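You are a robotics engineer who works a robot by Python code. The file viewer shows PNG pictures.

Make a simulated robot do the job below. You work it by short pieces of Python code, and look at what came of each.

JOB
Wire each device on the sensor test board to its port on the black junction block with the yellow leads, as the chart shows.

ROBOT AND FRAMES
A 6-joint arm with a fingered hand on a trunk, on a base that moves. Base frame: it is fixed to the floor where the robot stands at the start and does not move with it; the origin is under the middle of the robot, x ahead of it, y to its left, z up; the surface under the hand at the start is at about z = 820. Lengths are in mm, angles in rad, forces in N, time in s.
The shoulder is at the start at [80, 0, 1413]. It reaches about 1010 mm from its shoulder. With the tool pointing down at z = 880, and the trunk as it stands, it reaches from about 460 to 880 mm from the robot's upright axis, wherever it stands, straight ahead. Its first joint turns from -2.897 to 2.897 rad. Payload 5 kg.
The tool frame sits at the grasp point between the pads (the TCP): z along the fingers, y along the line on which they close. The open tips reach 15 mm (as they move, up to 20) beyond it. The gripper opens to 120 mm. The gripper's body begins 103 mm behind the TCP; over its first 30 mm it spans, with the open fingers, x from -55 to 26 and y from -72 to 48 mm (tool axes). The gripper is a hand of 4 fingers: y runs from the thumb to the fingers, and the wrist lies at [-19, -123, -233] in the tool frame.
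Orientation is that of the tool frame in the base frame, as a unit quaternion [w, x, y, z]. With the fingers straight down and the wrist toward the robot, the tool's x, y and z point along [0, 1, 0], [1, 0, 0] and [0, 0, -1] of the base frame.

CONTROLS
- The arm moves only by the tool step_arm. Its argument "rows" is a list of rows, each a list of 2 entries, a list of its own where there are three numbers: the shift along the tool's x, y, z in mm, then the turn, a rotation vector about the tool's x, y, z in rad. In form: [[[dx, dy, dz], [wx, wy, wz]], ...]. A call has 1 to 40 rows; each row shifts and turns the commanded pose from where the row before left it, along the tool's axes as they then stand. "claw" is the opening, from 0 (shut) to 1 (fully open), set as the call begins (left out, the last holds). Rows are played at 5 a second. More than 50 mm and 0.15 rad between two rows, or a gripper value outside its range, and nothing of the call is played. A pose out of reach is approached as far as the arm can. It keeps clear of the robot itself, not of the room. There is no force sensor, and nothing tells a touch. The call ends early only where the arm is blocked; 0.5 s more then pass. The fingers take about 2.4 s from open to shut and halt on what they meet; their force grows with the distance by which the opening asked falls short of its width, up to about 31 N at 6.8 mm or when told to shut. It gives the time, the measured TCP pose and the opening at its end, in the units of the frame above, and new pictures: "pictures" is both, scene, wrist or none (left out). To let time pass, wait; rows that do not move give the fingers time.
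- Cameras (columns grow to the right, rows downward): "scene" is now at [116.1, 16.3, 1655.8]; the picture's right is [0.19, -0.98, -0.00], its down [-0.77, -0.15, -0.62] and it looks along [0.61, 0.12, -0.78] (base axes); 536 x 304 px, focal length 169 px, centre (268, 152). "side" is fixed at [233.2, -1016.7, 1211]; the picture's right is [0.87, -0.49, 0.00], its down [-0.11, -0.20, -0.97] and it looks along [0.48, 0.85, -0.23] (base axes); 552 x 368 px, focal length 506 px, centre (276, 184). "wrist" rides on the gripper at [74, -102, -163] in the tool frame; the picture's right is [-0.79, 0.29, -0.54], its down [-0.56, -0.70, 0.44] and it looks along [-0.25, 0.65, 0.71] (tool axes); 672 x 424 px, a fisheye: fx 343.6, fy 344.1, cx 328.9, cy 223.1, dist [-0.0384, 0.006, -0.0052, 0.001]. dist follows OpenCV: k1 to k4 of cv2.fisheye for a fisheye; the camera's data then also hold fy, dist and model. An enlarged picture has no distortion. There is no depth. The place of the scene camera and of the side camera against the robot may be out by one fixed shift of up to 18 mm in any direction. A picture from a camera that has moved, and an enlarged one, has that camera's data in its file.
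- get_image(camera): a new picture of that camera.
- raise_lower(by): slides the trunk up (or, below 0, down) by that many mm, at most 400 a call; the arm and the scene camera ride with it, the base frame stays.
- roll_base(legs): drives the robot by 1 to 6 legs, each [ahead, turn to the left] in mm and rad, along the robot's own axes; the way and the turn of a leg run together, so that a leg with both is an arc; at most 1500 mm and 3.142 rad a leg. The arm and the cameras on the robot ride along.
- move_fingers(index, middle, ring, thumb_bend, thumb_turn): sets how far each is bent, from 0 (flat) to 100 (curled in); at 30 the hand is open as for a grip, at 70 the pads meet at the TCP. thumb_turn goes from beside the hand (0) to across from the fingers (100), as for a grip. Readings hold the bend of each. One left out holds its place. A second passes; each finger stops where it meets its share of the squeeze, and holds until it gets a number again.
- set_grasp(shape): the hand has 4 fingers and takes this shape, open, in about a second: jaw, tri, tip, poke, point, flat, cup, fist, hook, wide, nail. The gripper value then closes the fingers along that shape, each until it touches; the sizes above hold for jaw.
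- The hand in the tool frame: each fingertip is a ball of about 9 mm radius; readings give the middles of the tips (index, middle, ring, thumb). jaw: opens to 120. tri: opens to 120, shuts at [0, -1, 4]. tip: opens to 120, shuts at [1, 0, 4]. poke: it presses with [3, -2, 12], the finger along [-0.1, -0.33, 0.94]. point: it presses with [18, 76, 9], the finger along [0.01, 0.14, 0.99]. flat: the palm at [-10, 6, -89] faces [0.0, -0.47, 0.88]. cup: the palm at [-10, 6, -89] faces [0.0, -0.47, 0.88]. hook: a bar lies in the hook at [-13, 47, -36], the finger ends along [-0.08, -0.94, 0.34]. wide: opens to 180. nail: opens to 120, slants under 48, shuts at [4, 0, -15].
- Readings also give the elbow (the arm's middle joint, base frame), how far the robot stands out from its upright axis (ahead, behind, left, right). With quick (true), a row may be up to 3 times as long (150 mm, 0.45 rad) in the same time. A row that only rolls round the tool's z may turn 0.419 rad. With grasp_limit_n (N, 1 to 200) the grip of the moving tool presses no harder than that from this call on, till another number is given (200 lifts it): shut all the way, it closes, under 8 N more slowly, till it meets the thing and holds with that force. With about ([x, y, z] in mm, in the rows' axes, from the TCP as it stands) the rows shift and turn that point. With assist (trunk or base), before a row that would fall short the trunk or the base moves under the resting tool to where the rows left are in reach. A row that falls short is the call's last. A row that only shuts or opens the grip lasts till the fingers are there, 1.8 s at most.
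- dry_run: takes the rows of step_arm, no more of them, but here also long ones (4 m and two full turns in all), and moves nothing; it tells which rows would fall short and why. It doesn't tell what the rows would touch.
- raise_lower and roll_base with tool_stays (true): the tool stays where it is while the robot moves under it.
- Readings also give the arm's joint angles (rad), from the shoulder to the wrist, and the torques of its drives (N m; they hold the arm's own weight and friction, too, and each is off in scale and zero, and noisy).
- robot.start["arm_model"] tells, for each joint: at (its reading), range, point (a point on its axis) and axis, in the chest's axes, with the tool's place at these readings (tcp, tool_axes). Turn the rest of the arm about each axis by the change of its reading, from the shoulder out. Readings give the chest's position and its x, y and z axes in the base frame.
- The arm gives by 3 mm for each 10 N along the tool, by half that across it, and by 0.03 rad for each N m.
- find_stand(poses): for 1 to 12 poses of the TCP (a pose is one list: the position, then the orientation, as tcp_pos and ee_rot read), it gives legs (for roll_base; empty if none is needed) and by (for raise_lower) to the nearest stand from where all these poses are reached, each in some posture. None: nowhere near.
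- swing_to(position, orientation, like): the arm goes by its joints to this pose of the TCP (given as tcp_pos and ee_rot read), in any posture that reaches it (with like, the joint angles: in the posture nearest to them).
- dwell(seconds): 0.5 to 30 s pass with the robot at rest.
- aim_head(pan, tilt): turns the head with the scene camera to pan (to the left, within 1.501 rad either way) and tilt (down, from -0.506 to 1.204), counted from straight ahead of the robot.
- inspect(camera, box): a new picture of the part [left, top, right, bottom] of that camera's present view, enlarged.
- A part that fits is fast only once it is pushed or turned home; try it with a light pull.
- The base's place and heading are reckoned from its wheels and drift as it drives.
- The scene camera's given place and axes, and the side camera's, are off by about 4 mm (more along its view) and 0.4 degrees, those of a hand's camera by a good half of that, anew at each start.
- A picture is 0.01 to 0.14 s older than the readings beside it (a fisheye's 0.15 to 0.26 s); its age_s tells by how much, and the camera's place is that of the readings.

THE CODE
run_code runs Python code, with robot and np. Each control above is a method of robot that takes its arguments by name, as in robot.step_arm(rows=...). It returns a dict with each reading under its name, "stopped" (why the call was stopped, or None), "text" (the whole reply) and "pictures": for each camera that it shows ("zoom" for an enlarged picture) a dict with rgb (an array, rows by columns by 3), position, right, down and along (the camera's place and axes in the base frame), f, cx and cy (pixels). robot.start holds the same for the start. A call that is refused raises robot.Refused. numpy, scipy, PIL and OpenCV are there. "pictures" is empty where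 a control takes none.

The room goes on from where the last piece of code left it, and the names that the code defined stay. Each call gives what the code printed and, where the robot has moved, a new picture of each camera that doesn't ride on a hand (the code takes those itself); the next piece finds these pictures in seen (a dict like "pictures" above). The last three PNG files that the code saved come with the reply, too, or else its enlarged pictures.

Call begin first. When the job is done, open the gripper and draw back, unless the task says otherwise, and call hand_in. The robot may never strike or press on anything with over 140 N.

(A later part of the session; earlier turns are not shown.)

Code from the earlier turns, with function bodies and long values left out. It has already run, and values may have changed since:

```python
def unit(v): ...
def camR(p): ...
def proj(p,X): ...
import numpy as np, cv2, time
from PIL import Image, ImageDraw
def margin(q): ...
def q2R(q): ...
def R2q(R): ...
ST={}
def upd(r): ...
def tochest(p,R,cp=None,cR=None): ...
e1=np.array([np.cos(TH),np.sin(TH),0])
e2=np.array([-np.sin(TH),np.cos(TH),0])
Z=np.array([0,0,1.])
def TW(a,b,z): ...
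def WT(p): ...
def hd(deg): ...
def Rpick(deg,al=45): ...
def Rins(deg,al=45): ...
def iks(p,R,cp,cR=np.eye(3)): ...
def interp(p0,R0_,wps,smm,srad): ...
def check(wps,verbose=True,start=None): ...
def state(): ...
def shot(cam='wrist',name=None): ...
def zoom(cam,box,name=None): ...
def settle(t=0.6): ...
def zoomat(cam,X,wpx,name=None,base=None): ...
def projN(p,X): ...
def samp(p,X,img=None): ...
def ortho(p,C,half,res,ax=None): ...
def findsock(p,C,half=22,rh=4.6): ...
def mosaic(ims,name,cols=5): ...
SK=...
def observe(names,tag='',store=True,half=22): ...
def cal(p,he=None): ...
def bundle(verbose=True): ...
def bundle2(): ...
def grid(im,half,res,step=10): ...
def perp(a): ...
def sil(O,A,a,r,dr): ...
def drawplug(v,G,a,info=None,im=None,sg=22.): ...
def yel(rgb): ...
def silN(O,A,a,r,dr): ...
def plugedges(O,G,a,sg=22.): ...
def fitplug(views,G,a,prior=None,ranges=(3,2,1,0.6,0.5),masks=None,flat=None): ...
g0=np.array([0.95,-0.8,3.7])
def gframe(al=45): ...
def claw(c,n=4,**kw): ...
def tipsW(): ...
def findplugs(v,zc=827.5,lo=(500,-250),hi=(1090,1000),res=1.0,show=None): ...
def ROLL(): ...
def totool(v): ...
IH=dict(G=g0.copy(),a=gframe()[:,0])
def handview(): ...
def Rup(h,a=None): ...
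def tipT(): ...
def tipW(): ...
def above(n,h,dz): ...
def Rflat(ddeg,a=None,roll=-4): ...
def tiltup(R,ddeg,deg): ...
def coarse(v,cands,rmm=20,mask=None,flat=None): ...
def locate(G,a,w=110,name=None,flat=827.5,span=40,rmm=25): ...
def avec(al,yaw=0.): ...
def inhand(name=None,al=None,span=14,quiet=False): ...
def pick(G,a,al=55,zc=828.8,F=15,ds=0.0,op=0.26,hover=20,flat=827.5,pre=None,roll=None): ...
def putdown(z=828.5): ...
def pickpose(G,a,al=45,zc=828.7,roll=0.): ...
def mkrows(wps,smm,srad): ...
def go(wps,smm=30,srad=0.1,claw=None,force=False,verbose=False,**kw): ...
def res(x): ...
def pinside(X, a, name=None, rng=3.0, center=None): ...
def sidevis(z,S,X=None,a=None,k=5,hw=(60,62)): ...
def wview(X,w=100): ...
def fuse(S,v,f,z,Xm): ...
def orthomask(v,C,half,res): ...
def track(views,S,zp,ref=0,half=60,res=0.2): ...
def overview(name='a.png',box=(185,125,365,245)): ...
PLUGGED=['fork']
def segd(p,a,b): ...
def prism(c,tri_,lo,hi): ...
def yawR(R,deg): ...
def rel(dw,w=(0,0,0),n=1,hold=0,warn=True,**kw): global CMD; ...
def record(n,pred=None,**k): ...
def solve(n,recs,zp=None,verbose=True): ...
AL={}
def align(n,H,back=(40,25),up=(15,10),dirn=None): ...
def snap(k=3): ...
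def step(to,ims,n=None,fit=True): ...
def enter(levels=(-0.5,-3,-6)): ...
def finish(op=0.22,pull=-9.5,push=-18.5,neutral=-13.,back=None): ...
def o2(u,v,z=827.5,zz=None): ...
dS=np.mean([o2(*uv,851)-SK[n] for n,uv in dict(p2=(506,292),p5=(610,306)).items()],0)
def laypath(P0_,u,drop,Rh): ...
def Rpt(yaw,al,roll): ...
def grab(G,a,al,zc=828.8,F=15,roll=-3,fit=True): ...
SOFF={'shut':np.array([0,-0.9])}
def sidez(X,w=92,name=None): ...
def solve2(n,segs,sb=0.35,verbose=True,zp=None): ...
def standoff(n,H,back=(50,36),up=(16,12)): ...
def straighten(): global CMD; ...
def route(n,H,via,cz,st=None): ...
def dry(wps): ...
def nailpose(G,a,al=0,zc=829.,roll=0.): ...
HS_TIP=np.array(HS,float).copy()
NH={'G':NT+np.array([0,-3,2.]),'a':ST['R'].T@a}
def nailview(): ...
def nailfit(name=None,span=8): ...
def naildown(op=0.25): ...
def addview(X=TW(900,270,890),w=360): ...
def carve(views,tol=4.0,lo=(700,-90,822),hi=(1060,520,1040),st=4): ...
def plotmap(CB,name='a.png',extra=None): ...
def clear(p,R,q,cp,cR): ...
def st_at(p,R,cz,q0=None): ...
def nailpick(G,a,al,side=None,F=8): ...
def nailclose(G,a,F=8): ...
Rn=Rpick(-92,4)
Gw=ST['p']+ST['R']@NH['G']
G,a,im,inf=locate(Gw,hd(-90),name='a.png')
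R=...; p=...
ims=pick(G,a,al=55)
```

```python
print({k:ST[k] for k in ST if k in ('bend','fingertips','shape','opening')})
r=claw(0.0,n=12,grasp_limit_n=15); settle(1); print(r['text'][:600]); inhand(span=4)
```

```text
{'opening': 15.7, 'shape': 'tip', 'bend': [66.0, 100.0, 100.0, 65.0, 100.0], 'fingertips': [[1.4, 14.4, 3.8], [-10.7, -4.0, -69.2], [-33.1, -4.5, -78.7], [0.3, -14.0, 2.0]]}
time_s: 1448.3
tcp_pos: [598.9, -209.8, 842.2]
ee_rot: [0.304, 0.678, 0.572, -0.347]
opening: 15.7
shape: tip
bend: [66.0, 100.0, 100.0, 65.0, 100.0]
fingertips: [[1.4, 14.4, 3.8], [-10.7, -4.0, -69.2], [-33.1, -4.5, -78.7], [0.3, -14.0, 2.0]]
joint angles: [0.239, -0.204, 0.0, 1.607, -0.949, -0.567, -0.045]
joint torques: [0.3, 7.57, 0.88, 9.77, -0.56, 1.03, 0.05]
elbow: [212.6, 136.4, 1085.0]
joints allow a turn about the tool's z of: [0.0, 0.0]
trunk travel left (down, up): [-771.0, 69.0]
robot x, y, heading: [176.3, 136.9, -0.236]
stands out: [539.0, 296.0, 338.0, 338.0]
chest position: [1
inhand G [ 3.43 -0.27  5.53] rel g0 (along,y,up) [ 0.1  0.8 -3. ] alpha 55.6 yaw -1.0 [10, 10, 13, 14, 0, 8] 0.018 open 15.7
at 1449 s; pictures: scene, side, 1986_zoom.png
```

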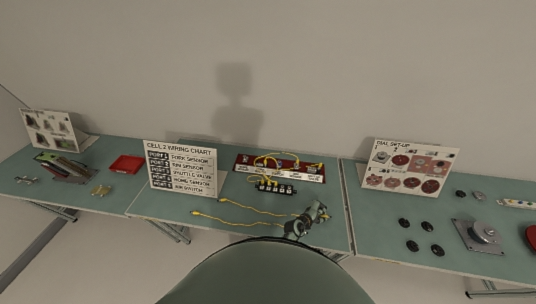

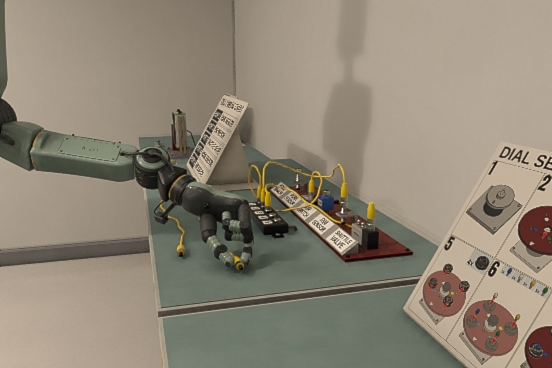

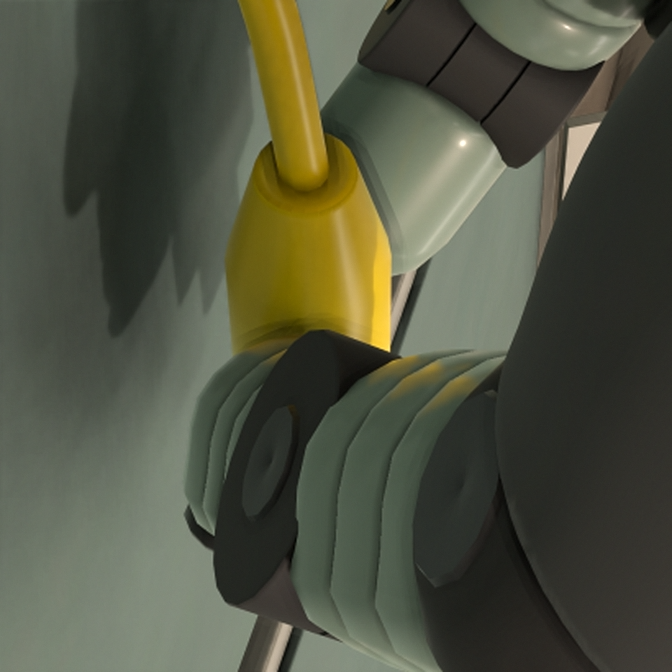

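```python
R=ST['R'].copy()
Rh=tiltup(Rflat(-90),-90,55); R1=tiltup(Rflat(-90),-90,22)
w=[(TW(645,-60,950),R),(TW(660,20,1130),R1)]
check(w); s=st_at(w[-1][0]+57*Z,R1,1550); check([(TW(650,150,1330),Rh),(TW(625,200,1440),Rh)],start=s)
go(w,smm=12,srad=0.05); settle(0.5); inhand(span=4)
upd(robot.raise_lower(by=1550-ST['cp'][2]))
go([(TW(650,150,1330),Rh)],smm=8,srad=0.04); settle(0.5); inhand(span=4); SC=overview('a.png')
```

```text
check: err 0.000 jump 0.06 |q6|min 0.60 margin [2.63 0.93 0.42 1.68 0.77 2.57] q [-0.23 -0.11  2.14 -1.18 -1.23 -0.44] {'table': (27, 'idx')}
check: err 0.000 jump 0.07 |q6|min 1.26 margin [2.1  1.05 0.35 1.09 0.61 1.95] q [-0.76  0.18  2.21 -1.78 -1.39 -1.05] {}
inhand G [ 3.28 -0.02  5.95] rel g0 (along,y,up) [ 0.4  1.1 -3.1] alpha 52.9 yaw -1.1 [10, 10, 15, 13, 0, 7] 0.024 open 15.7
inhand G [ 3.29 -0.03  6.53] rel g0 (along,y,up) [ 0.8  1.1 -3.5] alpha 52.4 yaw -3.0 [10, 10, 14, 13, 0, 7] 0.022 open 12.4
at 1463 s; pictures: scene, side, a.png
```

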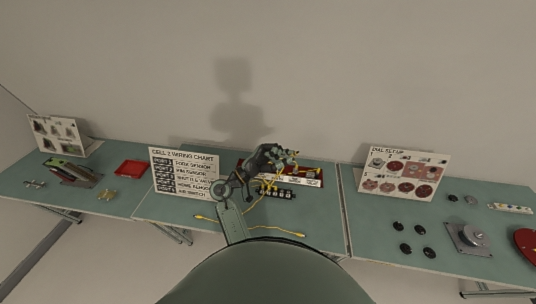

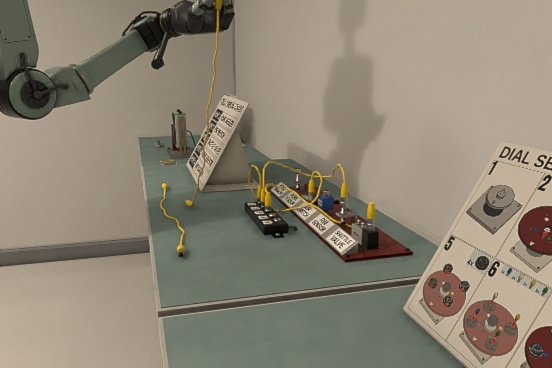

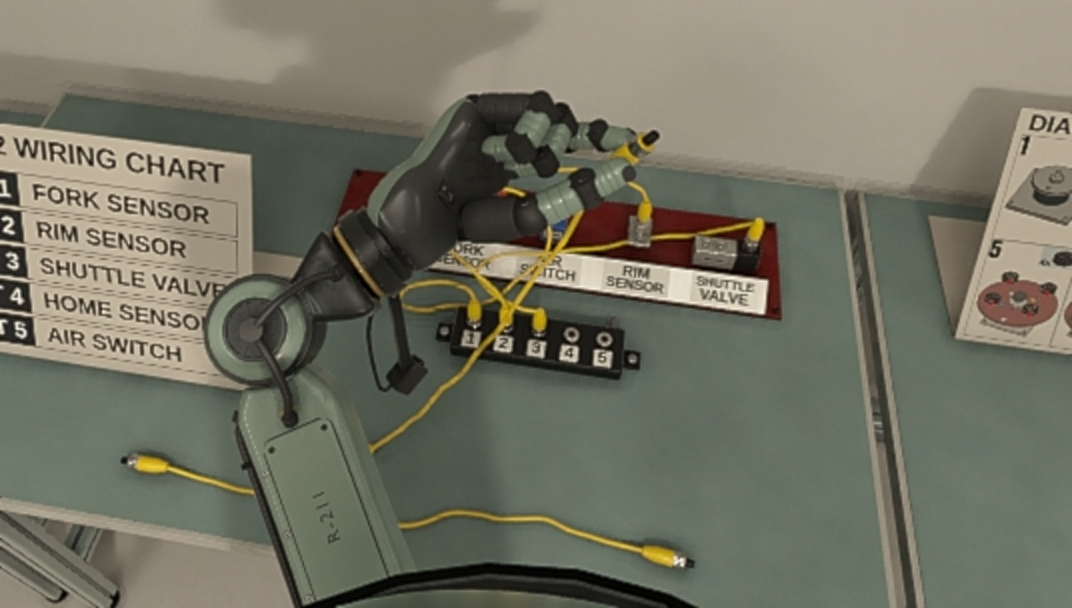

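```python
Rh=tiltup(Rflat(-90),-90,58)
go([(TW(625,185,1400),Rh),(TW(618,178,1442),Rh)],smm=4,srad=0.04,verbose=True); settle(10); inhand(span=4); state()
out=[]
for k in range(3):
    z=sidez(TW(625,215,850),w=60); out.append(z['rgb']); settle(0.5)
mosaic(out,'a.png',3); SC=overview('b.png')
```

```text
check: err 0.000 jump 0.06 |q6|min 1.35 margin [2.13 1.17 0.27 1.11 0.62 1.89] q [-0.73  0.14  2.3  -1.72 -1.37 -1.12] {}
inhand G [ 3.57 -0.13  6.28] rel g0 (along,y,up) [ 0.4  1.  -3.6] alpha 51.3 yaw -1.1 [10, 10, 14, 12, 0, 7] 0.032 open 12.4
t 1480.1 TCP(table) [ 616.9  176.4 1442. ] open 12.4 q [-0.73   0.138  2.297 -1.724 -1.365 -1.108] chest z 1547.8 tips [1.8, 14.6, 5.2] [1.7, -13.1, 3.4]
at 1482 s; pictures: scene, side, a.png, b.png
```

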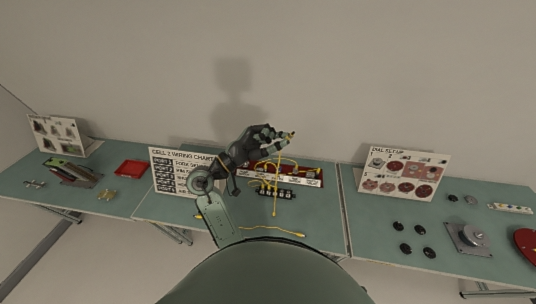

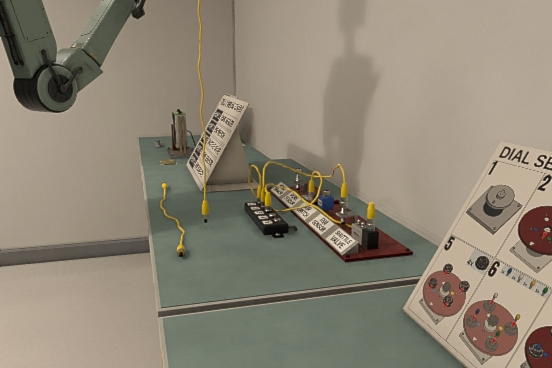

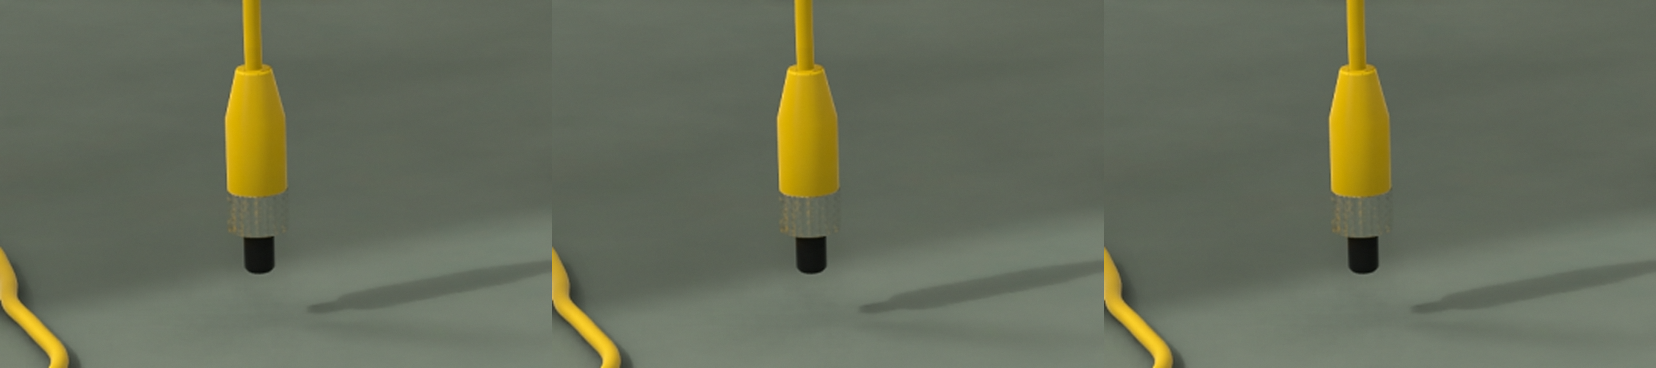

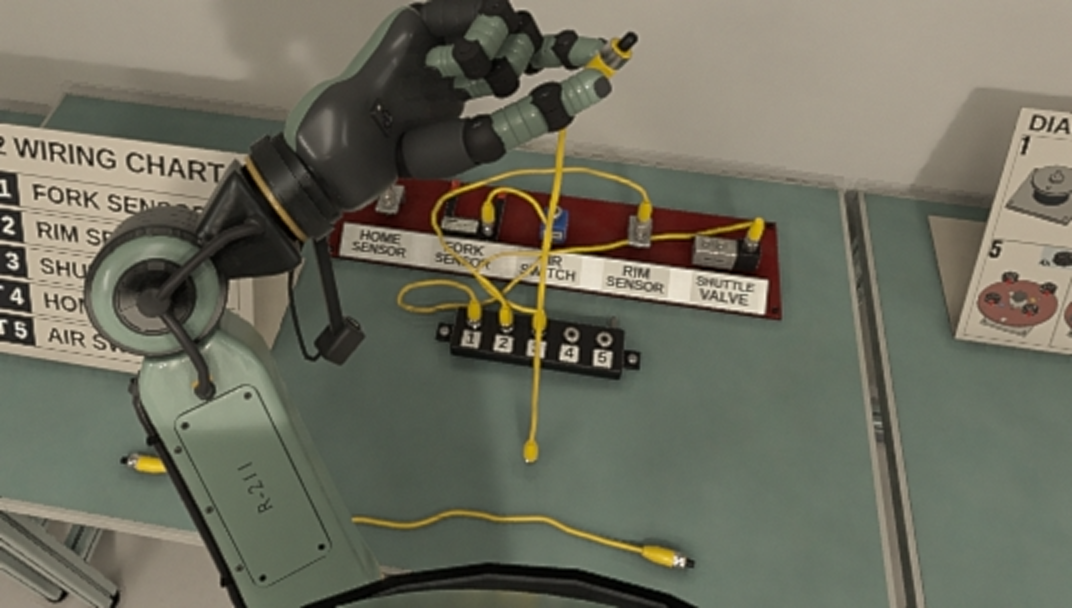

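```python
P0=ST['p'].copy()
go(laypath(P0,hd(66),13,Rh),smm=4,verbose=True); settle(0.8); inhand(span=4)
go([(TW(760,420,1275),Rpick(-90,62))],smm=8,srad=0.05,verbose=True); settle(0.5); inhand(span=4)
SC=overview('a.png')
H=60; p,Rp=above('home',H,50)
for cz in (1440,1490):
    s=st_at(ST['p']-30*Z,ST['R'],cz)
    check([(TW(830,425,1180),Rpick(-95,10)),(TW(880,410,1100),Rins(75,65)),(p-40*hd(H)+40*Z,Rp),(p-40*hd(H),Rp),(p-64*Z,Rp)],start=s)
```

```text
check: err 0.000 jump 0.07 |q6|min 1.37 margin [1.97 1.27 0.28 1.01 0.4  1.93] q [-0.89  0.45  1.51 -1.86 -1.6  -0.68] {}
inhand G [3.64 0.28 6.73] rel g0 (along,y,up) [ 0.7  1.4 -3.9] alpha 51.3 yaw -1.3 [10, 10, 13, 12, 0, 7] 0.026 open 12.2
check: err 0.000 jump 0.06 |q6|min 1.65 margin [1.96 1.45 1.09 1.05 0.15 2.37] q [-0.83  0.72  1.37 -1.28 -1.85 -0.15] {}
inhand G [3.35 0.27 6.49] rel g0 (along,y,up) [ 0.5  1.4 -3.5] alpha 49.0 yaw -1.1 [10, 10, 15, 11, 0, 6] 0.025 open 13.5
check: err 0.000 jump 0.09 |q6|min 0.77 margin [2.04 1.33 0.85 1.59 0.06 1.68] q [-0.37  0.4   1.28 -0.31 -0.77  1.32] {'parts': (42, 'homeb:thb'), 'sock': (11, 'home:thb'), 'cable': (16, 'ringD')}
check: err 0.000 jump 0.10 |q6|min 0.63 margin [2.04 1.4  0.9  1.62 0.12 1.61] q [-0.37  0.41  1.11 -0.37 -0.63  1.4 ] {'parts': (42, 'homeb:thb'), 'sock': (11, 'home:thb'), 'cable': (16, 'ringD')}
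at 1500 s; pictures: scene, side, a.png
```

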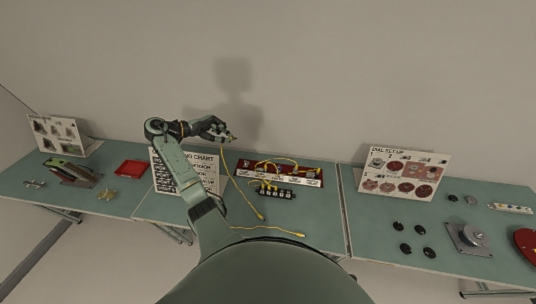

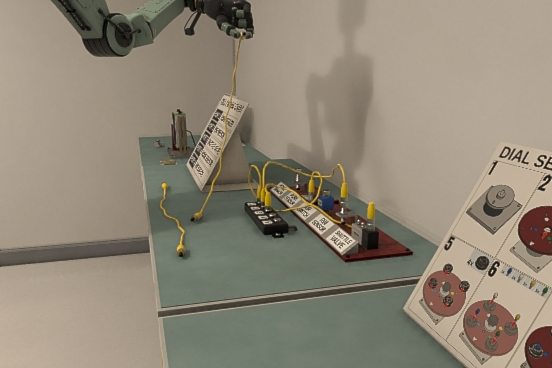

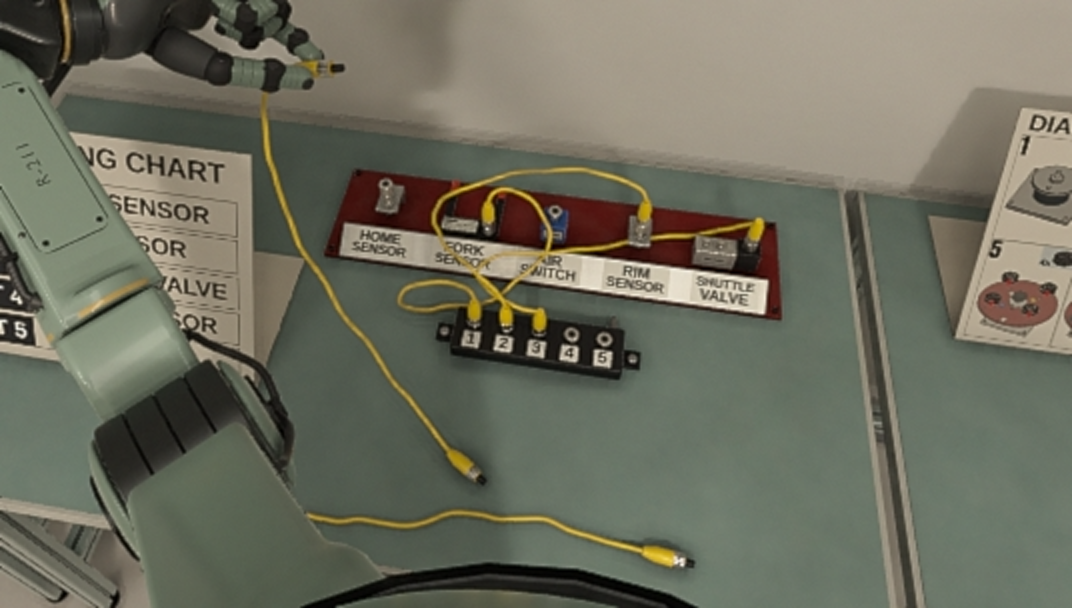

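```python
upd(robot.raise_lower(by=-30)); upd(robot.raise_lower(by=1440-ST['cp'][2],tool_stays=True))
go([(TW(840,425,1190),Rpick(-95,10))],smm=10,srad=0.05,verbose=True); settle(0.5); inhand(span=6)
go([(TW(890,410,1100),Rins(75,62))],smm=10,srad=0.05,verbose=True); settle(0.5); inhand(span=6)
p,Rp=above('home',H,50)
go([(p-40*hd(H)+30*Z,Rp),(p-40*hd(H),Rp)],smm=10,srad=0.05,verbose=True); settle(0.8); inhand('c.png',span=6)
Image.fromarray(shot('wrist')['rgb']).save('a.png'); z=sidez(SK['home']); u,v=proj(z,SK['home']); im=z['rgb'].copy(); cv2.drawMarker(im,(int(u),int(v)),(0,255,0),0,10,1); Image.fromarray(im).save('b.png'); state()
```

```text
check: err 0.000 jump 0.08 |q6|min 1.90 margin [2.05 1.31 0.96 1.59 0.06 2.73] q [-0.54  0.82  1.61 -0.51 -1.9   0.25] {}
inhand G [3.88 0.11 6.28] rel g0 (along,y,up) [-0.1  1.2 -3.8] alpha 47.5 yaw -1.0 [10, 10, 16, 10, 0, 6] 0.02 open 12.7
check: err 0.000 jump 0.07 |q6|min 1.45 margin [2.35 1.37 0.87 2.42 0.14 2.29] q [-0.3   0.56  1.68  0.01 -1.45  0.71] {}
inhand G [3.73 0.1  6.16] rel g0 (along,y,up) [-0.1  1.2 -3.6] alpha 46.9 yaw -0.5 [10, 10, 16, 10, 0, 6] 0.017 open 12.8
check: err 0.000 jump 0.09 |q6|min 0.95 margin [2.55 1.48 0.88 2.68 0.62 1.81] q [-0.31  0.33  1.56 -0.18 -0.95  1.19] {'cable': (39, 'ringD')}
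inhand G [3.79 0.19 6.38] rel g0 (along,y,up) [-0.   1.3 -3.8] alpha 46.3 yaw -0.8 [10, 10, 16, 10, 0, 7] 0.021 open 12.8
t 1515.4 TCP(table) [903.6 382.6 984.1] open 12.8 q [-0.305  0.33   1.569 -0.173 -0.956  1.185] chest z 1439.9 tips [1.8, 14.6, 5.2] [1.3, -13.2, 2.9]
at 1515 s; pictures: scene, side, c.png, a.png, b.png
```

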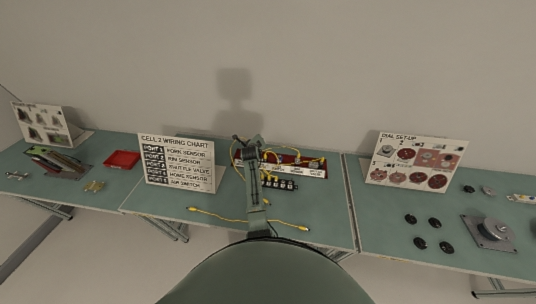

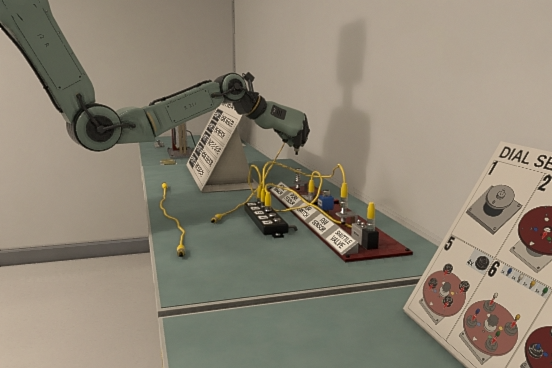

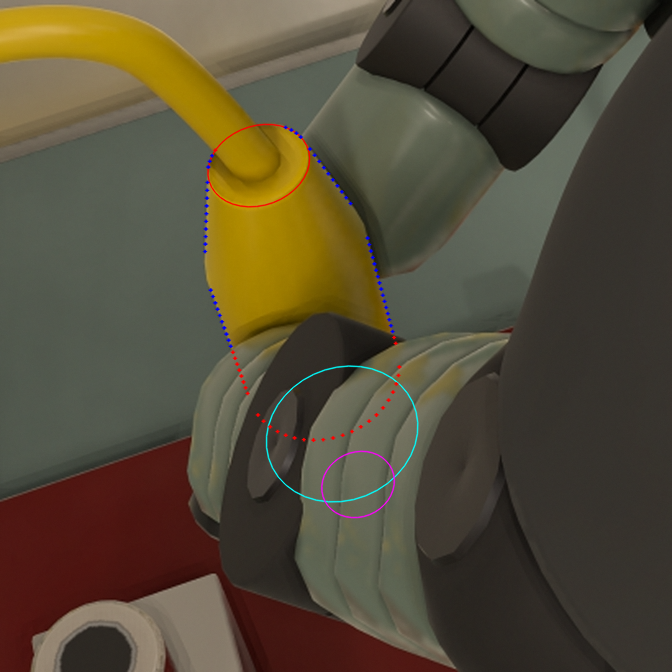

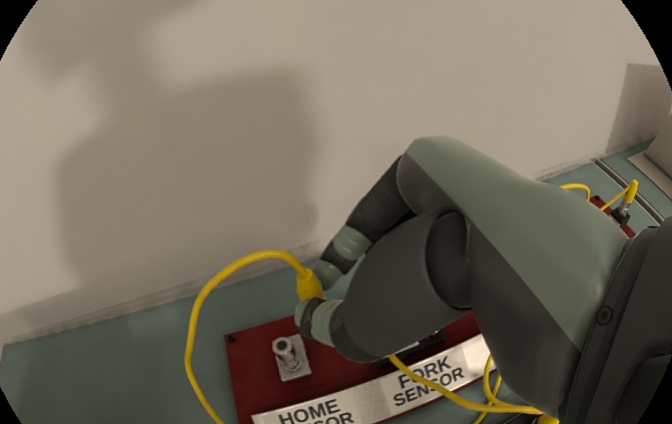

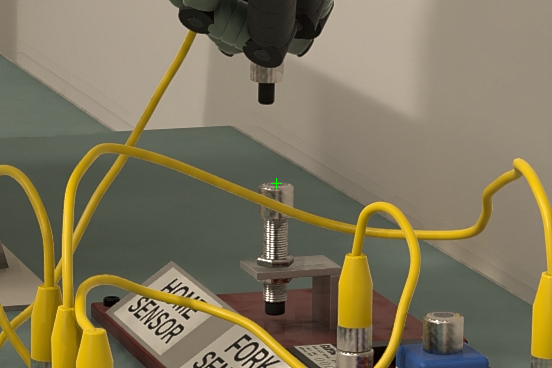

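```python
def sockchk(n,name='a.png',k=8):
    z=sidez(SK[n]); u,v=proj(z,SK[n]); x0,y0=int(u)-40,int(v)-30
    im=cv2.resize(z['rgb'][y0:y0+70,x0:x0+80],None,fx=k,fy=k,interpolation=cv2.INTER_CUBIC)
    t=np.linspace(0,2*np.pi,60)
    for r,dz,c in ((4.5,0,(0,255,0)),(8.5,-1.2,(255,0,255))):
        P=SK[n]+dz*Z+r*(np.cos(t)[:,None]*e1+np.sin(t)[:,None]*e2); uv=(projN(z,P)-[x0,y0]+0.5)*k-0.5; cv2.polylines(im,[np.round(uv).astype(np.int32)],True,c,1,cv2.LINE_AA)
    if name: Image.fromarray(im).save(name)
    return im
mosaic([sockchk('home',None),sockchk('air',None)],'a.png',2); print(SOFF)
```

```text
{'shut': array([ 0. , -0.9])}
at 1515 s; pictures: a.png
```

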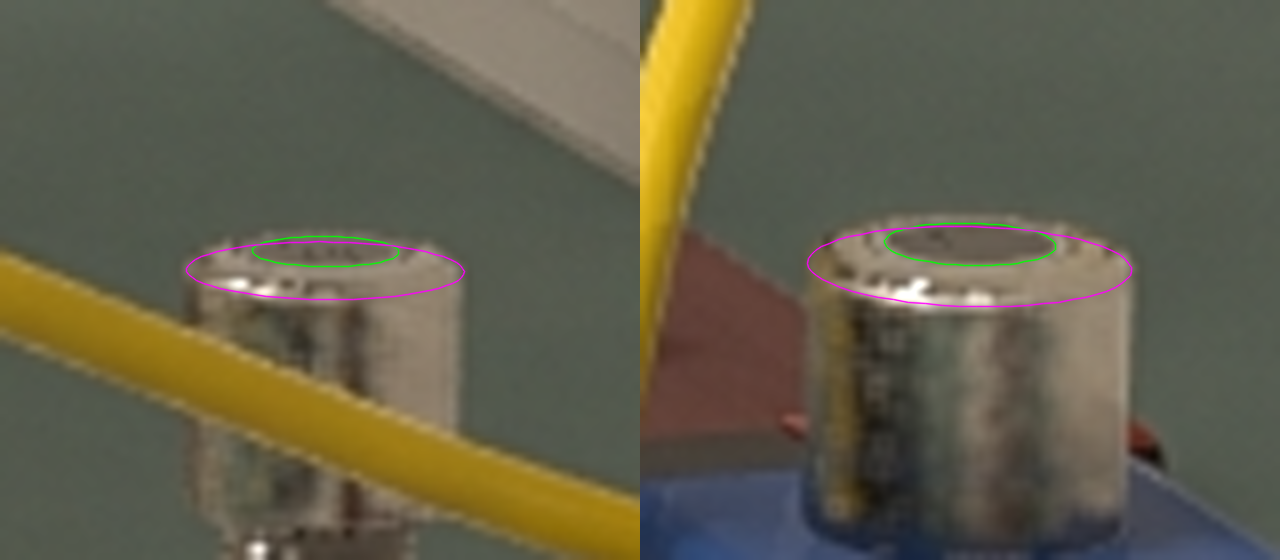

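```python
p,Rp=above('home',60,0); check([(p-42*hd(60)+15*Z,Rp),(p+3*Z,Rp),(p-14*Z,Rp)])
BIAS=np.array([0.25,0.8,0.5])
align('home',60,back=(42,29))
```

```text
check: err 0.000 jump 0.06 |q6|min 0.73 margin [2.5  1.46 1.04 2.58 1.11 1.67] q [-0.36  0.39  1.28 -0.28 -0.73  1.33] {'parts': (42, 'homeb:thb'), 'sock': (10, 'home:idx'), 'cable': (9, 'ringD')}
0 tip-S [-17.57 -35.91  11.68] cmd [-17.1 -37.   12.1] sock True side 0.81 res 0.03 feat 10 al 46.1 [10, 10, 16, 10, 0, 8] dtip [-0.1 -0.1 -0.1] axis [-0.004 -0.006]
1 tip-S [-10.68 -24.92   6.8 ] cmd [-10.6 -25.8   7.1] sock True side 0.80 res 0.10 feat 10 al 46.3 [10, 10, 16, 10, 0, 7] dtip [ 0.1  0.  -0. ] axis [ 0.001 -0.006]
2 tip-S [ 0.08 -0.89  3.78] cmd [ 0.1 -0.9  3.8] sock False side 0.82 res 0.02 feat 1 al 46.2 [10, 10, 16, 10, 0, 7] dtip [-0.   0.1  0.1] axis [ 0.001 -0.006]
  bias [-0.03  0.65  0.64] depth 1.33 cost/obs 2.04
at 1522 s; pictures: scene, side, a.png
```

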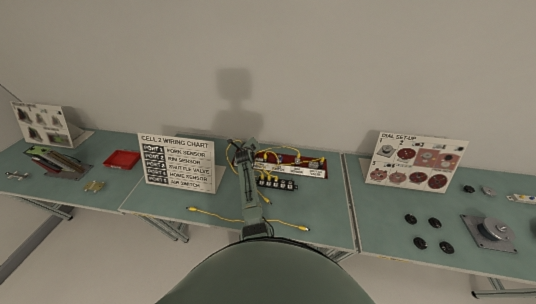

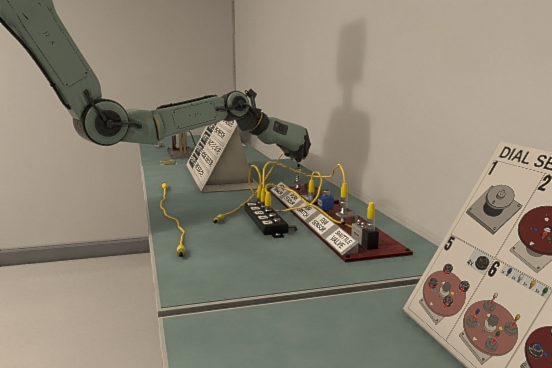

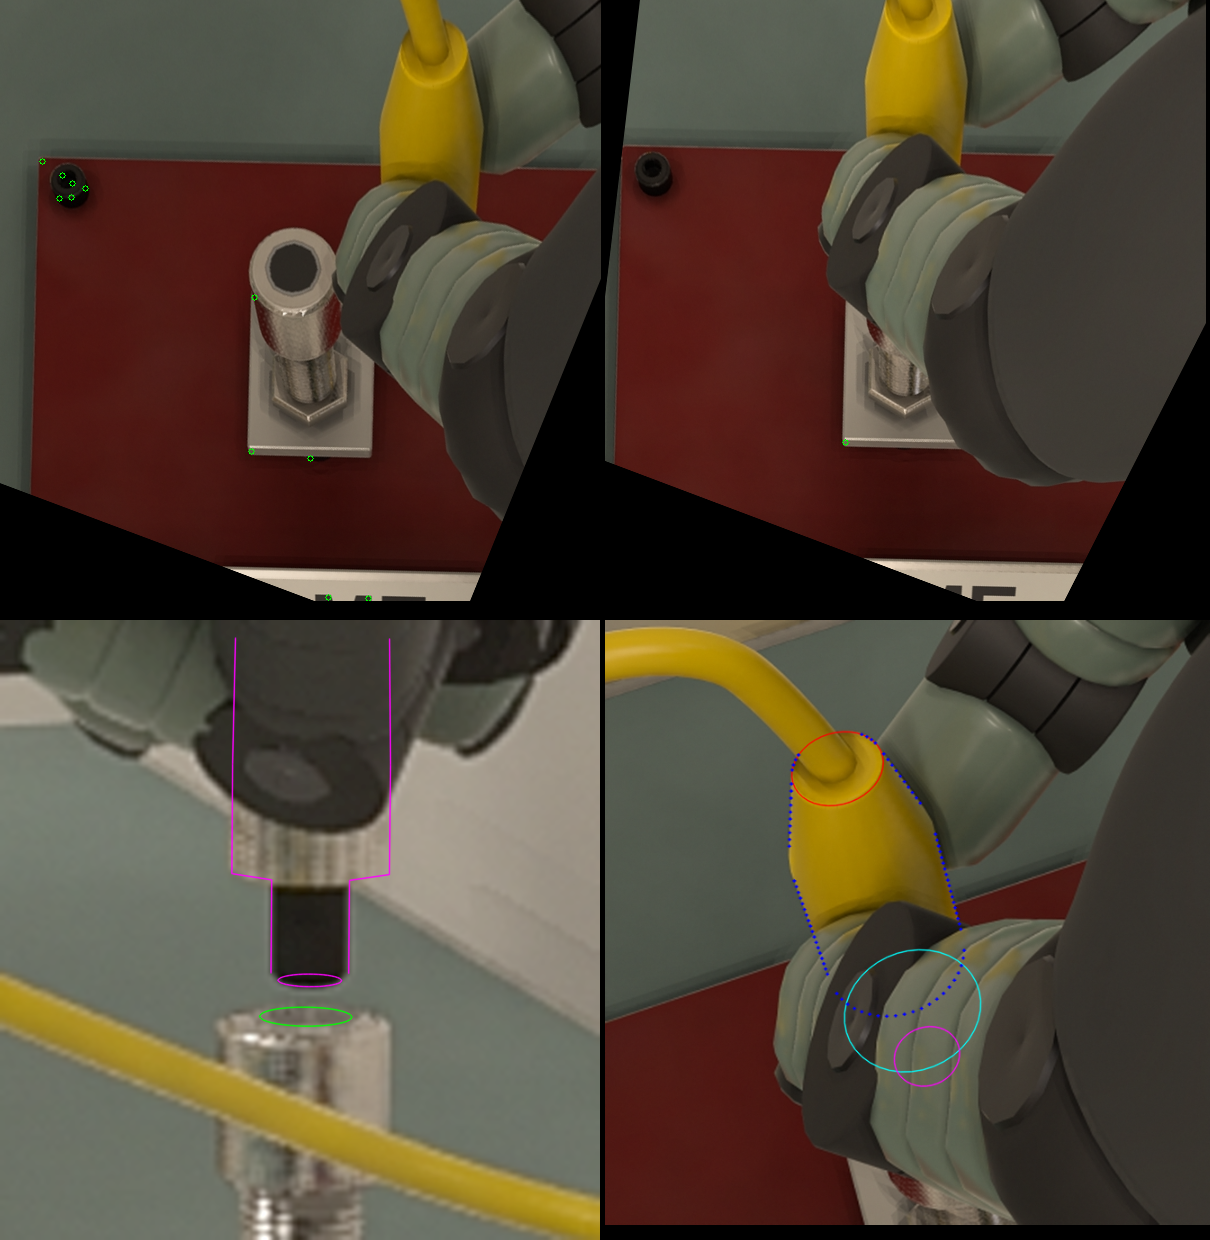

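```python
for zp in (832,850,866):
    T,vis=solve('home',AL['recs'],zp=zp)
    if zp==832: mosaic(vis,'a.png',3)
```

```text
0 tip-S [-17.48 -35.81  11.66] cmd [-16.8 -36.2  11.9] sock True side 0.81 res 0.07 feat 8 al 46.1 [10, 10, 16, 10, 0, 8] dtip [-0.1 -0.1 -0.1] axis [-0.004 -0.006]
1 tip-S [-10.75 -24.95   6.78] cmd [-10.3 -24.9   6.9] sock True side 0.80 res 0.06 feat 8 al 46.3 [10, 10, 16, 10, 0, 7] dtip [ 0.1  0.  -0. ] axis [ 0.001 -0.006]
2 tip-S [ 0.41 -0.01  3.62] cmd [ 0.4 -0.   3.6] sock False side 0.82 res 0.03 feat 1 al 46.2 [10, 10, 16, 10, 0, 7] dtip [-0.   0.1  0.1] axis [ 0.001 -0.006]
  bias [-0.05  0.63  0.65] depth 1.37 cost/obs 1.15
0 tip-S [-17.53 -35.82  11.64] cmd [-16.9 -36.6  12. ] sock True side 0.81 res 0.02 feat 11 al 46.1 [10, 10, 16, 10, 0, 8] dtip [-0.1 -0.1 -0.1] axis [-0.004 -0.006]
1 tip-S [-10.72 -24.97   6.82] cmd [-10.4 -25.3   7. ] sock True side 0.80 res 0.10 feat 11 al 46.3 [10, 10, 16, 10, 0, 7] dtip [ 0.1  0.  -0. ] axis [ 0.001 -0.006]
2 tip-S [ 0.25 -0.46  3.71] cmd [ 0.2 -0.5  3.7] sock False side 0.82 res 0.03 feat 5 al 46.2 [10, 10, 16, 10, 0, 7] dtip [-0.   0.1  0.1] axis [ 0.001 -0.006]
  bias [-0.05  0.63  0.65] depth 1.36 cost/obs 0.57
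0 tip-S [-17.47 -35.82  11.59] cmd [-17.  -36.9  12. ] sock True side 0.81 res 0.07 feat 15 al 46.1 [10, 10, 16, 10, 0, 8] dtip [-0.1 -0.1 -0.1] axis [-0.004 -0.006]
1 tip-S [-10.78 -25.01   6.93] cmd [-10.5 -25.7   7. ] sock True side 0.80 res 0.19 feat 15 al 46.3 [10, 10, 16, 10, 0, 7] dtip [ 0.1  0.  -0. ] axis [ 0.001 -0.006]
2 tip-S [ 0.13 -0.78  3.75] cmd [ 0.1 -0.8  3.7] sock False side 0.82 res 0.04 feat 7 al 46.2 [10, 10, 16, 10, 0, 7] dtip [-0.   0.1  0.1] axis [ 0.001 -0.006]
  bias [-0.04  0.64  0.64] depth 1.33 cost/obs 1.31
at 1522 s; pictures: a.png
```

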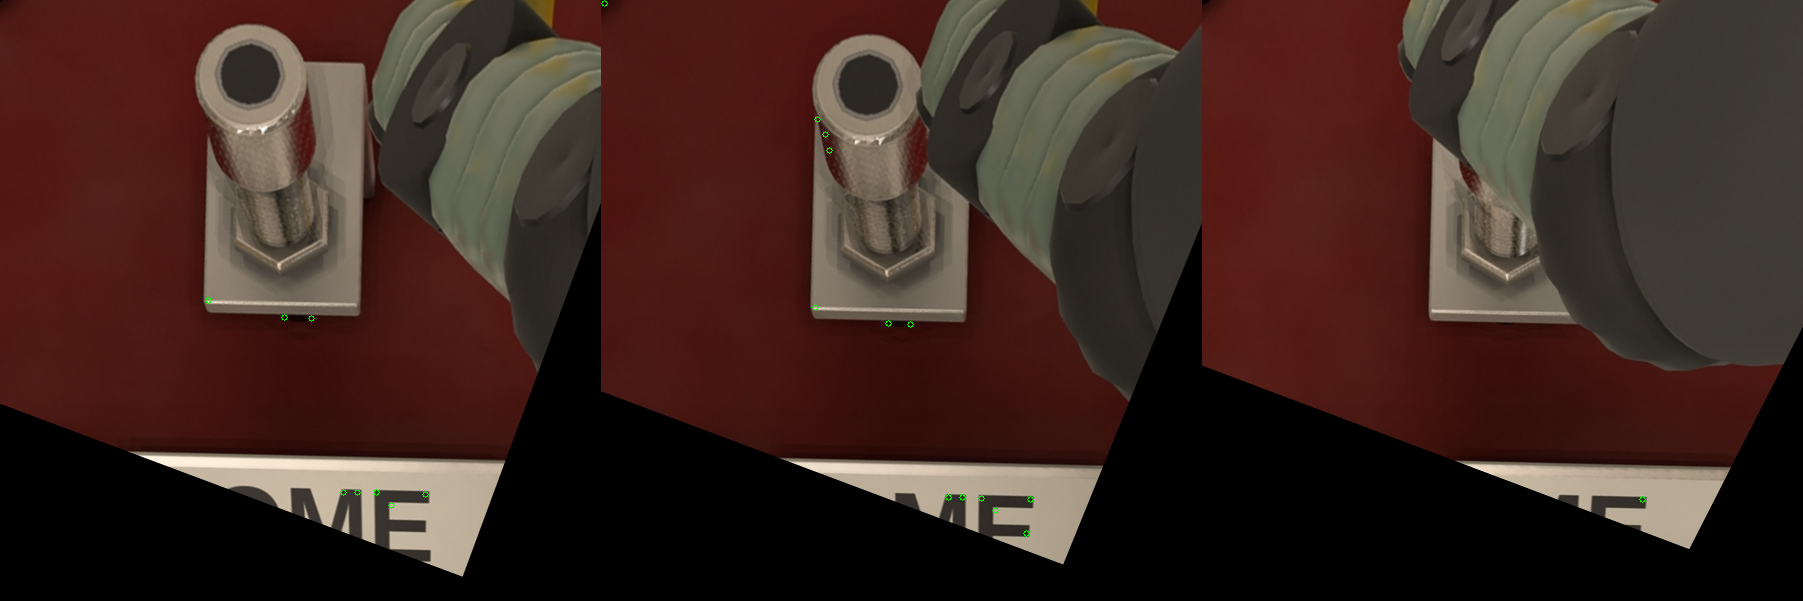

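```python
AL['T']=SK['home']+0.2*e1-0.5*e2+3.7*Z
enter()
```

```text
cmd -0.5 dz read 0.2 tq [-0.9 -0.9 -0.1] ih [-0.1  1.2 -3.9] al 45.5 yaw -1.7
cmd -3.0 dz read -1.9 tq [-3.6 -1.4 -0.6] ih [-0.4  1.5 -4. ] al 45.4 yaw -2.3
cmd -6.0 dz read -3.1 tq [-4.3 -2.5 -1.3] ih [-0.5  1.6 -4.4] al 46.2 yaw -2.1
at 1527 s; pictures: scene, side, a.png
```

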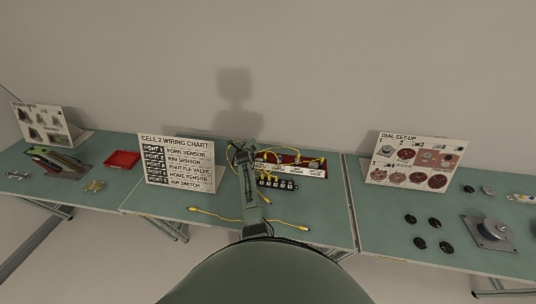

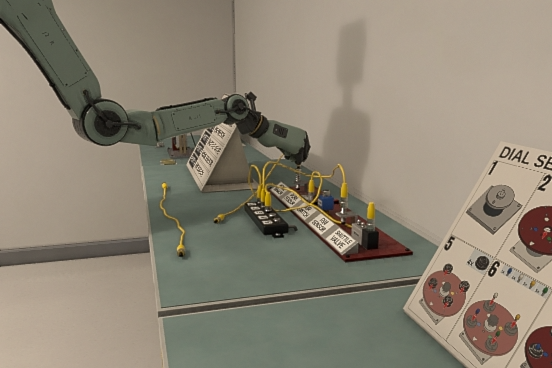

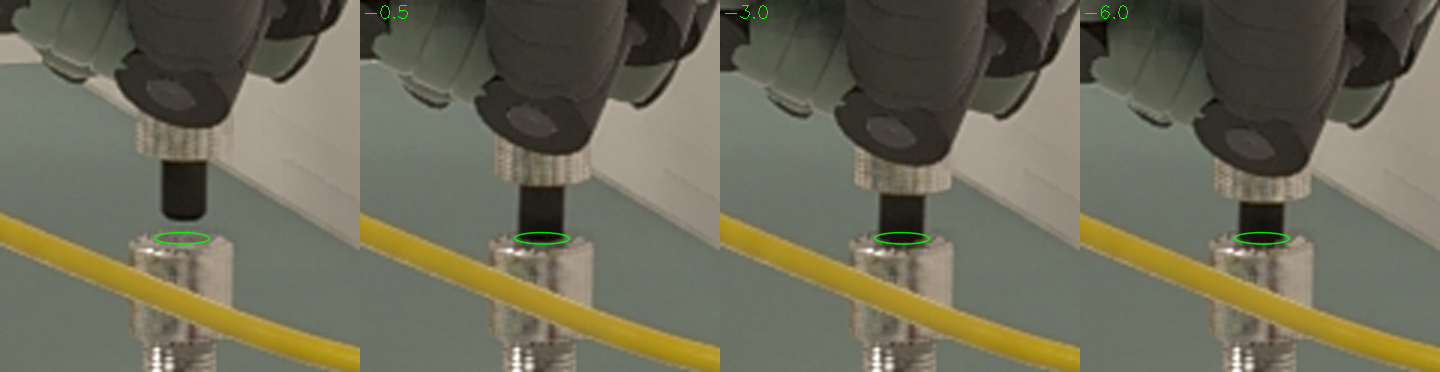

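```python
ims=[]
for l in (-10,-14,-17.5):
    step(l,ims)
    if IH['al']<40: break
mosaic(ims,'a.png',4)
```

```text
cmd -10.0 dz read -5.1 tq [-6.3 -3.9 -1.9] ih [-0.8  1.5 -4.3] al 45.0 yaw -2.4
cmd -14.0 dz read -6.9 tq [-8.6 -5.8 -2.7] ih [-1.1  1.5 -4.3] al 44.9 yaw -3.2
cmd -17.5 dz read -8.7 tq [-10.2  -6.7  -3.5] ih [-1.4  1.6 -4.4] al 44.3 yaw -3.5
at 1531 s; pictures: scene, side, a.png
```

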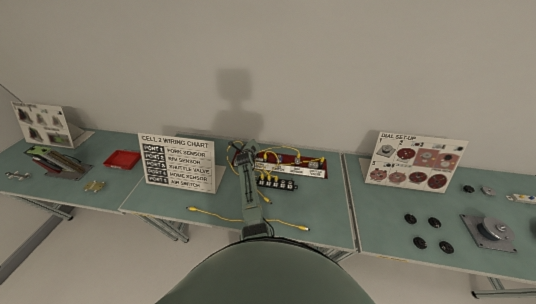

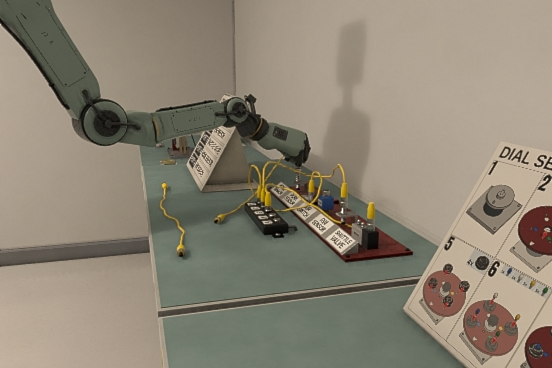

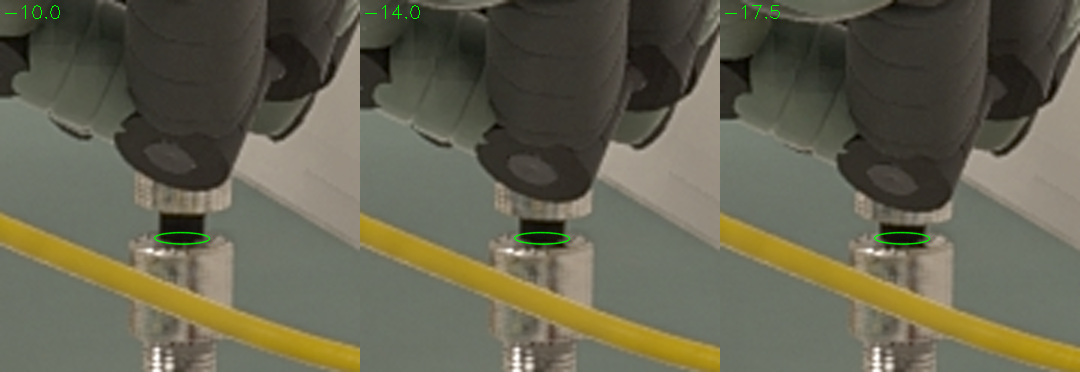

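```python
ims=[]
for l in (-20.5,-22.5):
    step(l,ims)
    if IH['al']<40: break
mosaic(ims,'a.png',4)
```

```text
cmd -20.5 dz read -12.2 tq [-8.9 -5.6 -3.1] ih [-1.6  1.4 -4.3] al 44.9 yaw -1.9
cmd -22.5 dz read -12.6 tq [-10.5  -7.9  -3.6] ih [-1.9  1.1 -4.3] al 44.6 yaw -2.0
at 1534 s; pictures: scene, side, a.png
```

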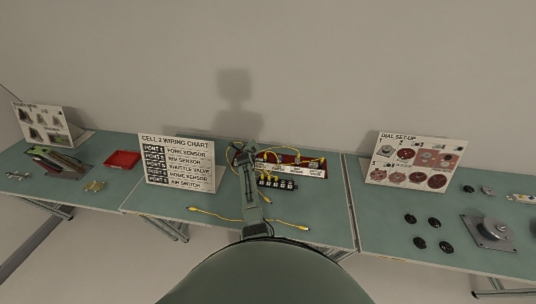

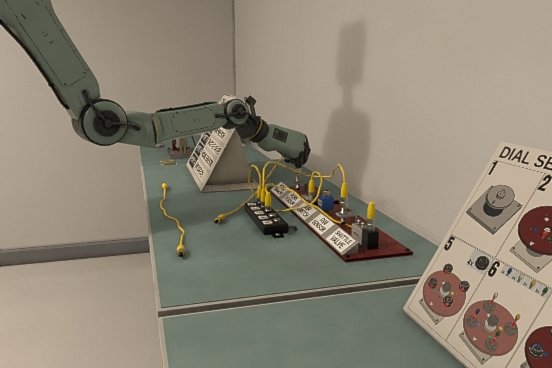

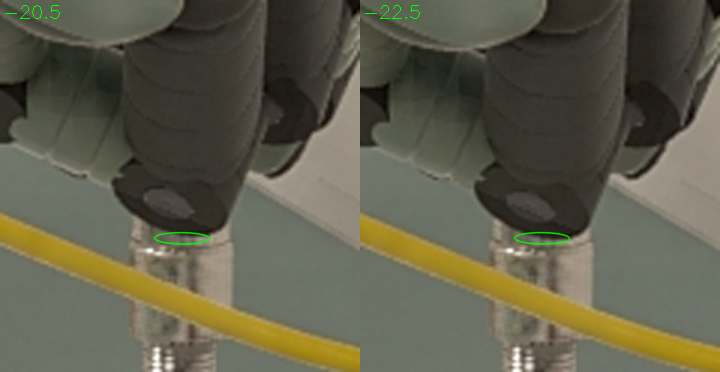

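```python
finish(pull=-10,push=-21,neutral=-13)
rel(80*Z-20*e1,n=5)
upd(robot.raise_lower(by=50))
go([(TW(760,120,1130),Rpick(-100,10))],verbose=True)
SC=overview('b.png'); print(PLUGGED); state()
```

```text
cmd -10.0 dz read -10.3 tq [2.  0.3 0.9] ih [-0.2  1.  -3.9] al 45.4 yaw -0.3
cmd -21.0 dz read -12.6 tq [-7.2 -5.3 -2.4] ih [-1.9  0.9 -4.5] al 44.0 yaw -1.6
cmd -13.0 dz read -11.3 tq [-2.7 -1.8 -0.3] ih [-1.9  0.9 -4.5] al 44.0 yaw -1.6
check: err 0.000 jump 0.09 |q6|min 1.28 margin [2.6  1.47 0.46 2.62 0.17 1.96] q [ 0.    0.36  2.11 -0.24 -1.83 -0.04] {}
['fork', 'p1', 'rim', 'p2', 'shut', 'p3', 'home']
t 1552.7 TCP(table) [ 759.   120.7 1129.7] open 26.6 q [ 0.     0.36   2.114 -0.25  -1.84  -0.038] chest z 1488.4 tips [1.0, 21.7, 4.8] [-0.7, -22.5, 4.1]
at 1553 s; pictures: scene, side, a.png, b.png
```

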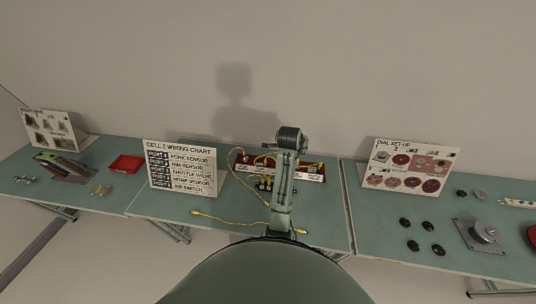

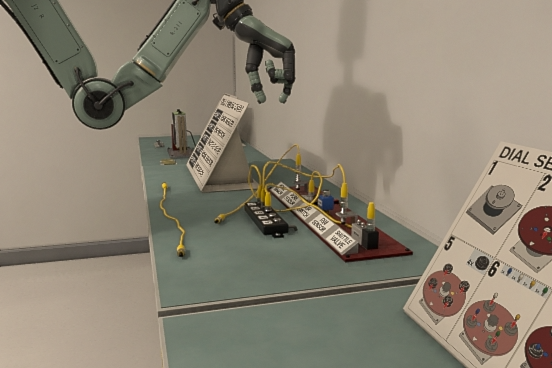

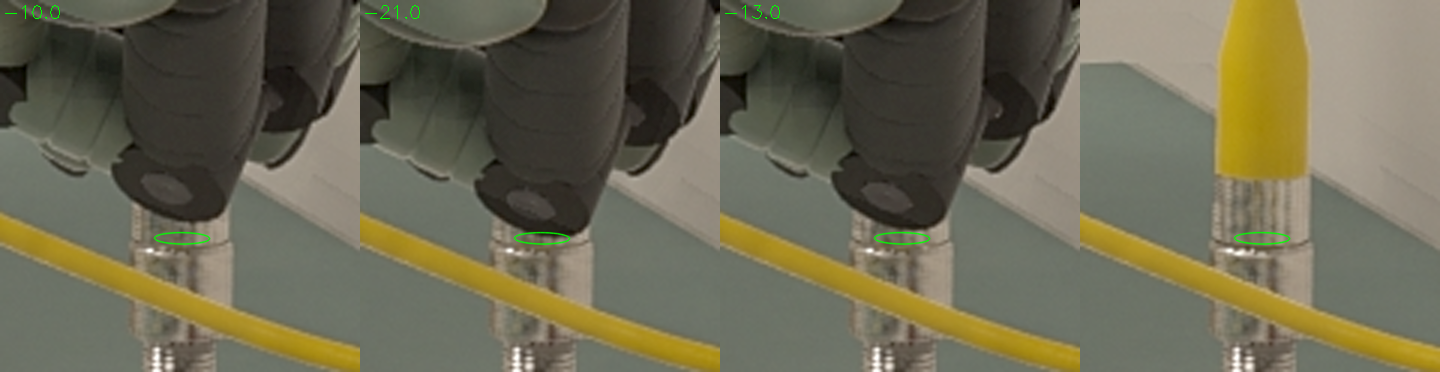

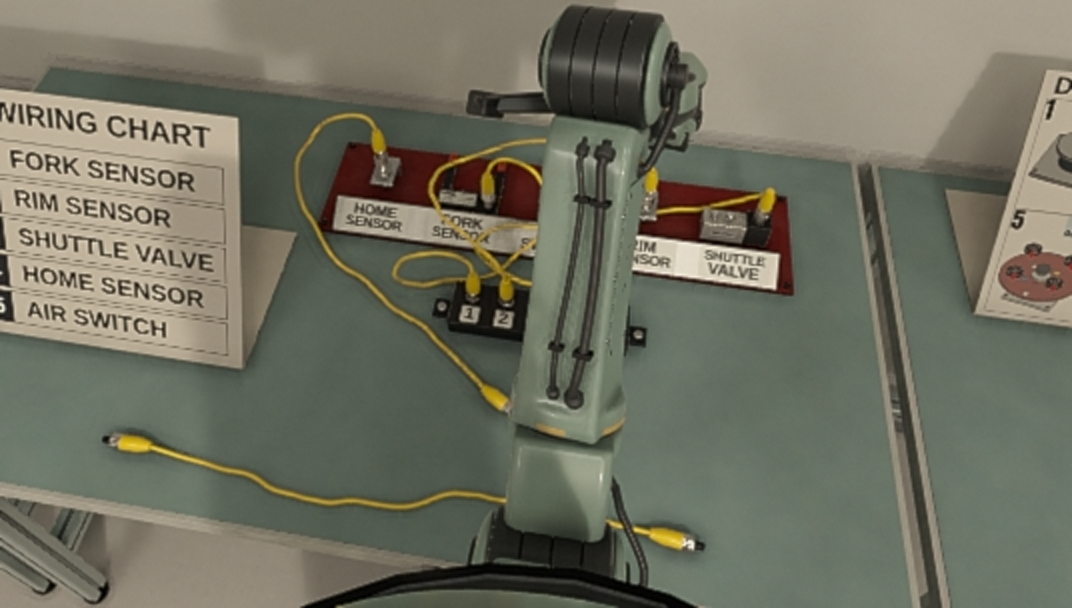

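```python
rear=o2(484,389)-dS; fr=o2(505,406)-dS; print(WT(rear),WT(fr)); aL=unit(fr-rear); GL=rear+22*aL; print(WT(GL),np.degrees(np.arctan2(aL@e2,aL@e1)))
for al in (55,50):
    p,R=pickpose(GL,aL,al=al,roll=-4)
    check([(TW(670,200,1050),Rpick(-115,35)),(p+120*Z,R),(p,R)])
```

```text
[670.149 253.786 827.238] [653.648 227.787 827.238]
[658.36  235.211 827.238] -122.40168293842196
check: err 0.000 jump 0.13 |q6|min 1.73 margin [2.26 1.37 0.45 1.77 0.06 2.09] q [-0.61  0.44  0.76 -0.99 -1.73  0.92] {'table': (-1, 'idx'), 'chart': (43, 'wrist'), 'parts': (10, 'block:idxPIP'), 'sock': (13, 'p1:idxK'), 'cable': (14, 'idxK')}
check: err 0.000 jump 0.11 |q6|min 1.72 margin [2.27 1.37 0.45 1.81 0.08 2.11] q [-0.59  0.37  0.92 -0.96 -1.72  0.9 ] {'table': (-1, 'idx'), 'parts': (11, 'block:idxPIP'), 'sock': (14, 'p1:idxK'), 'cable': (17, 'idxK')}
at 1553 s; pictures: none, as the robot has not moved
```

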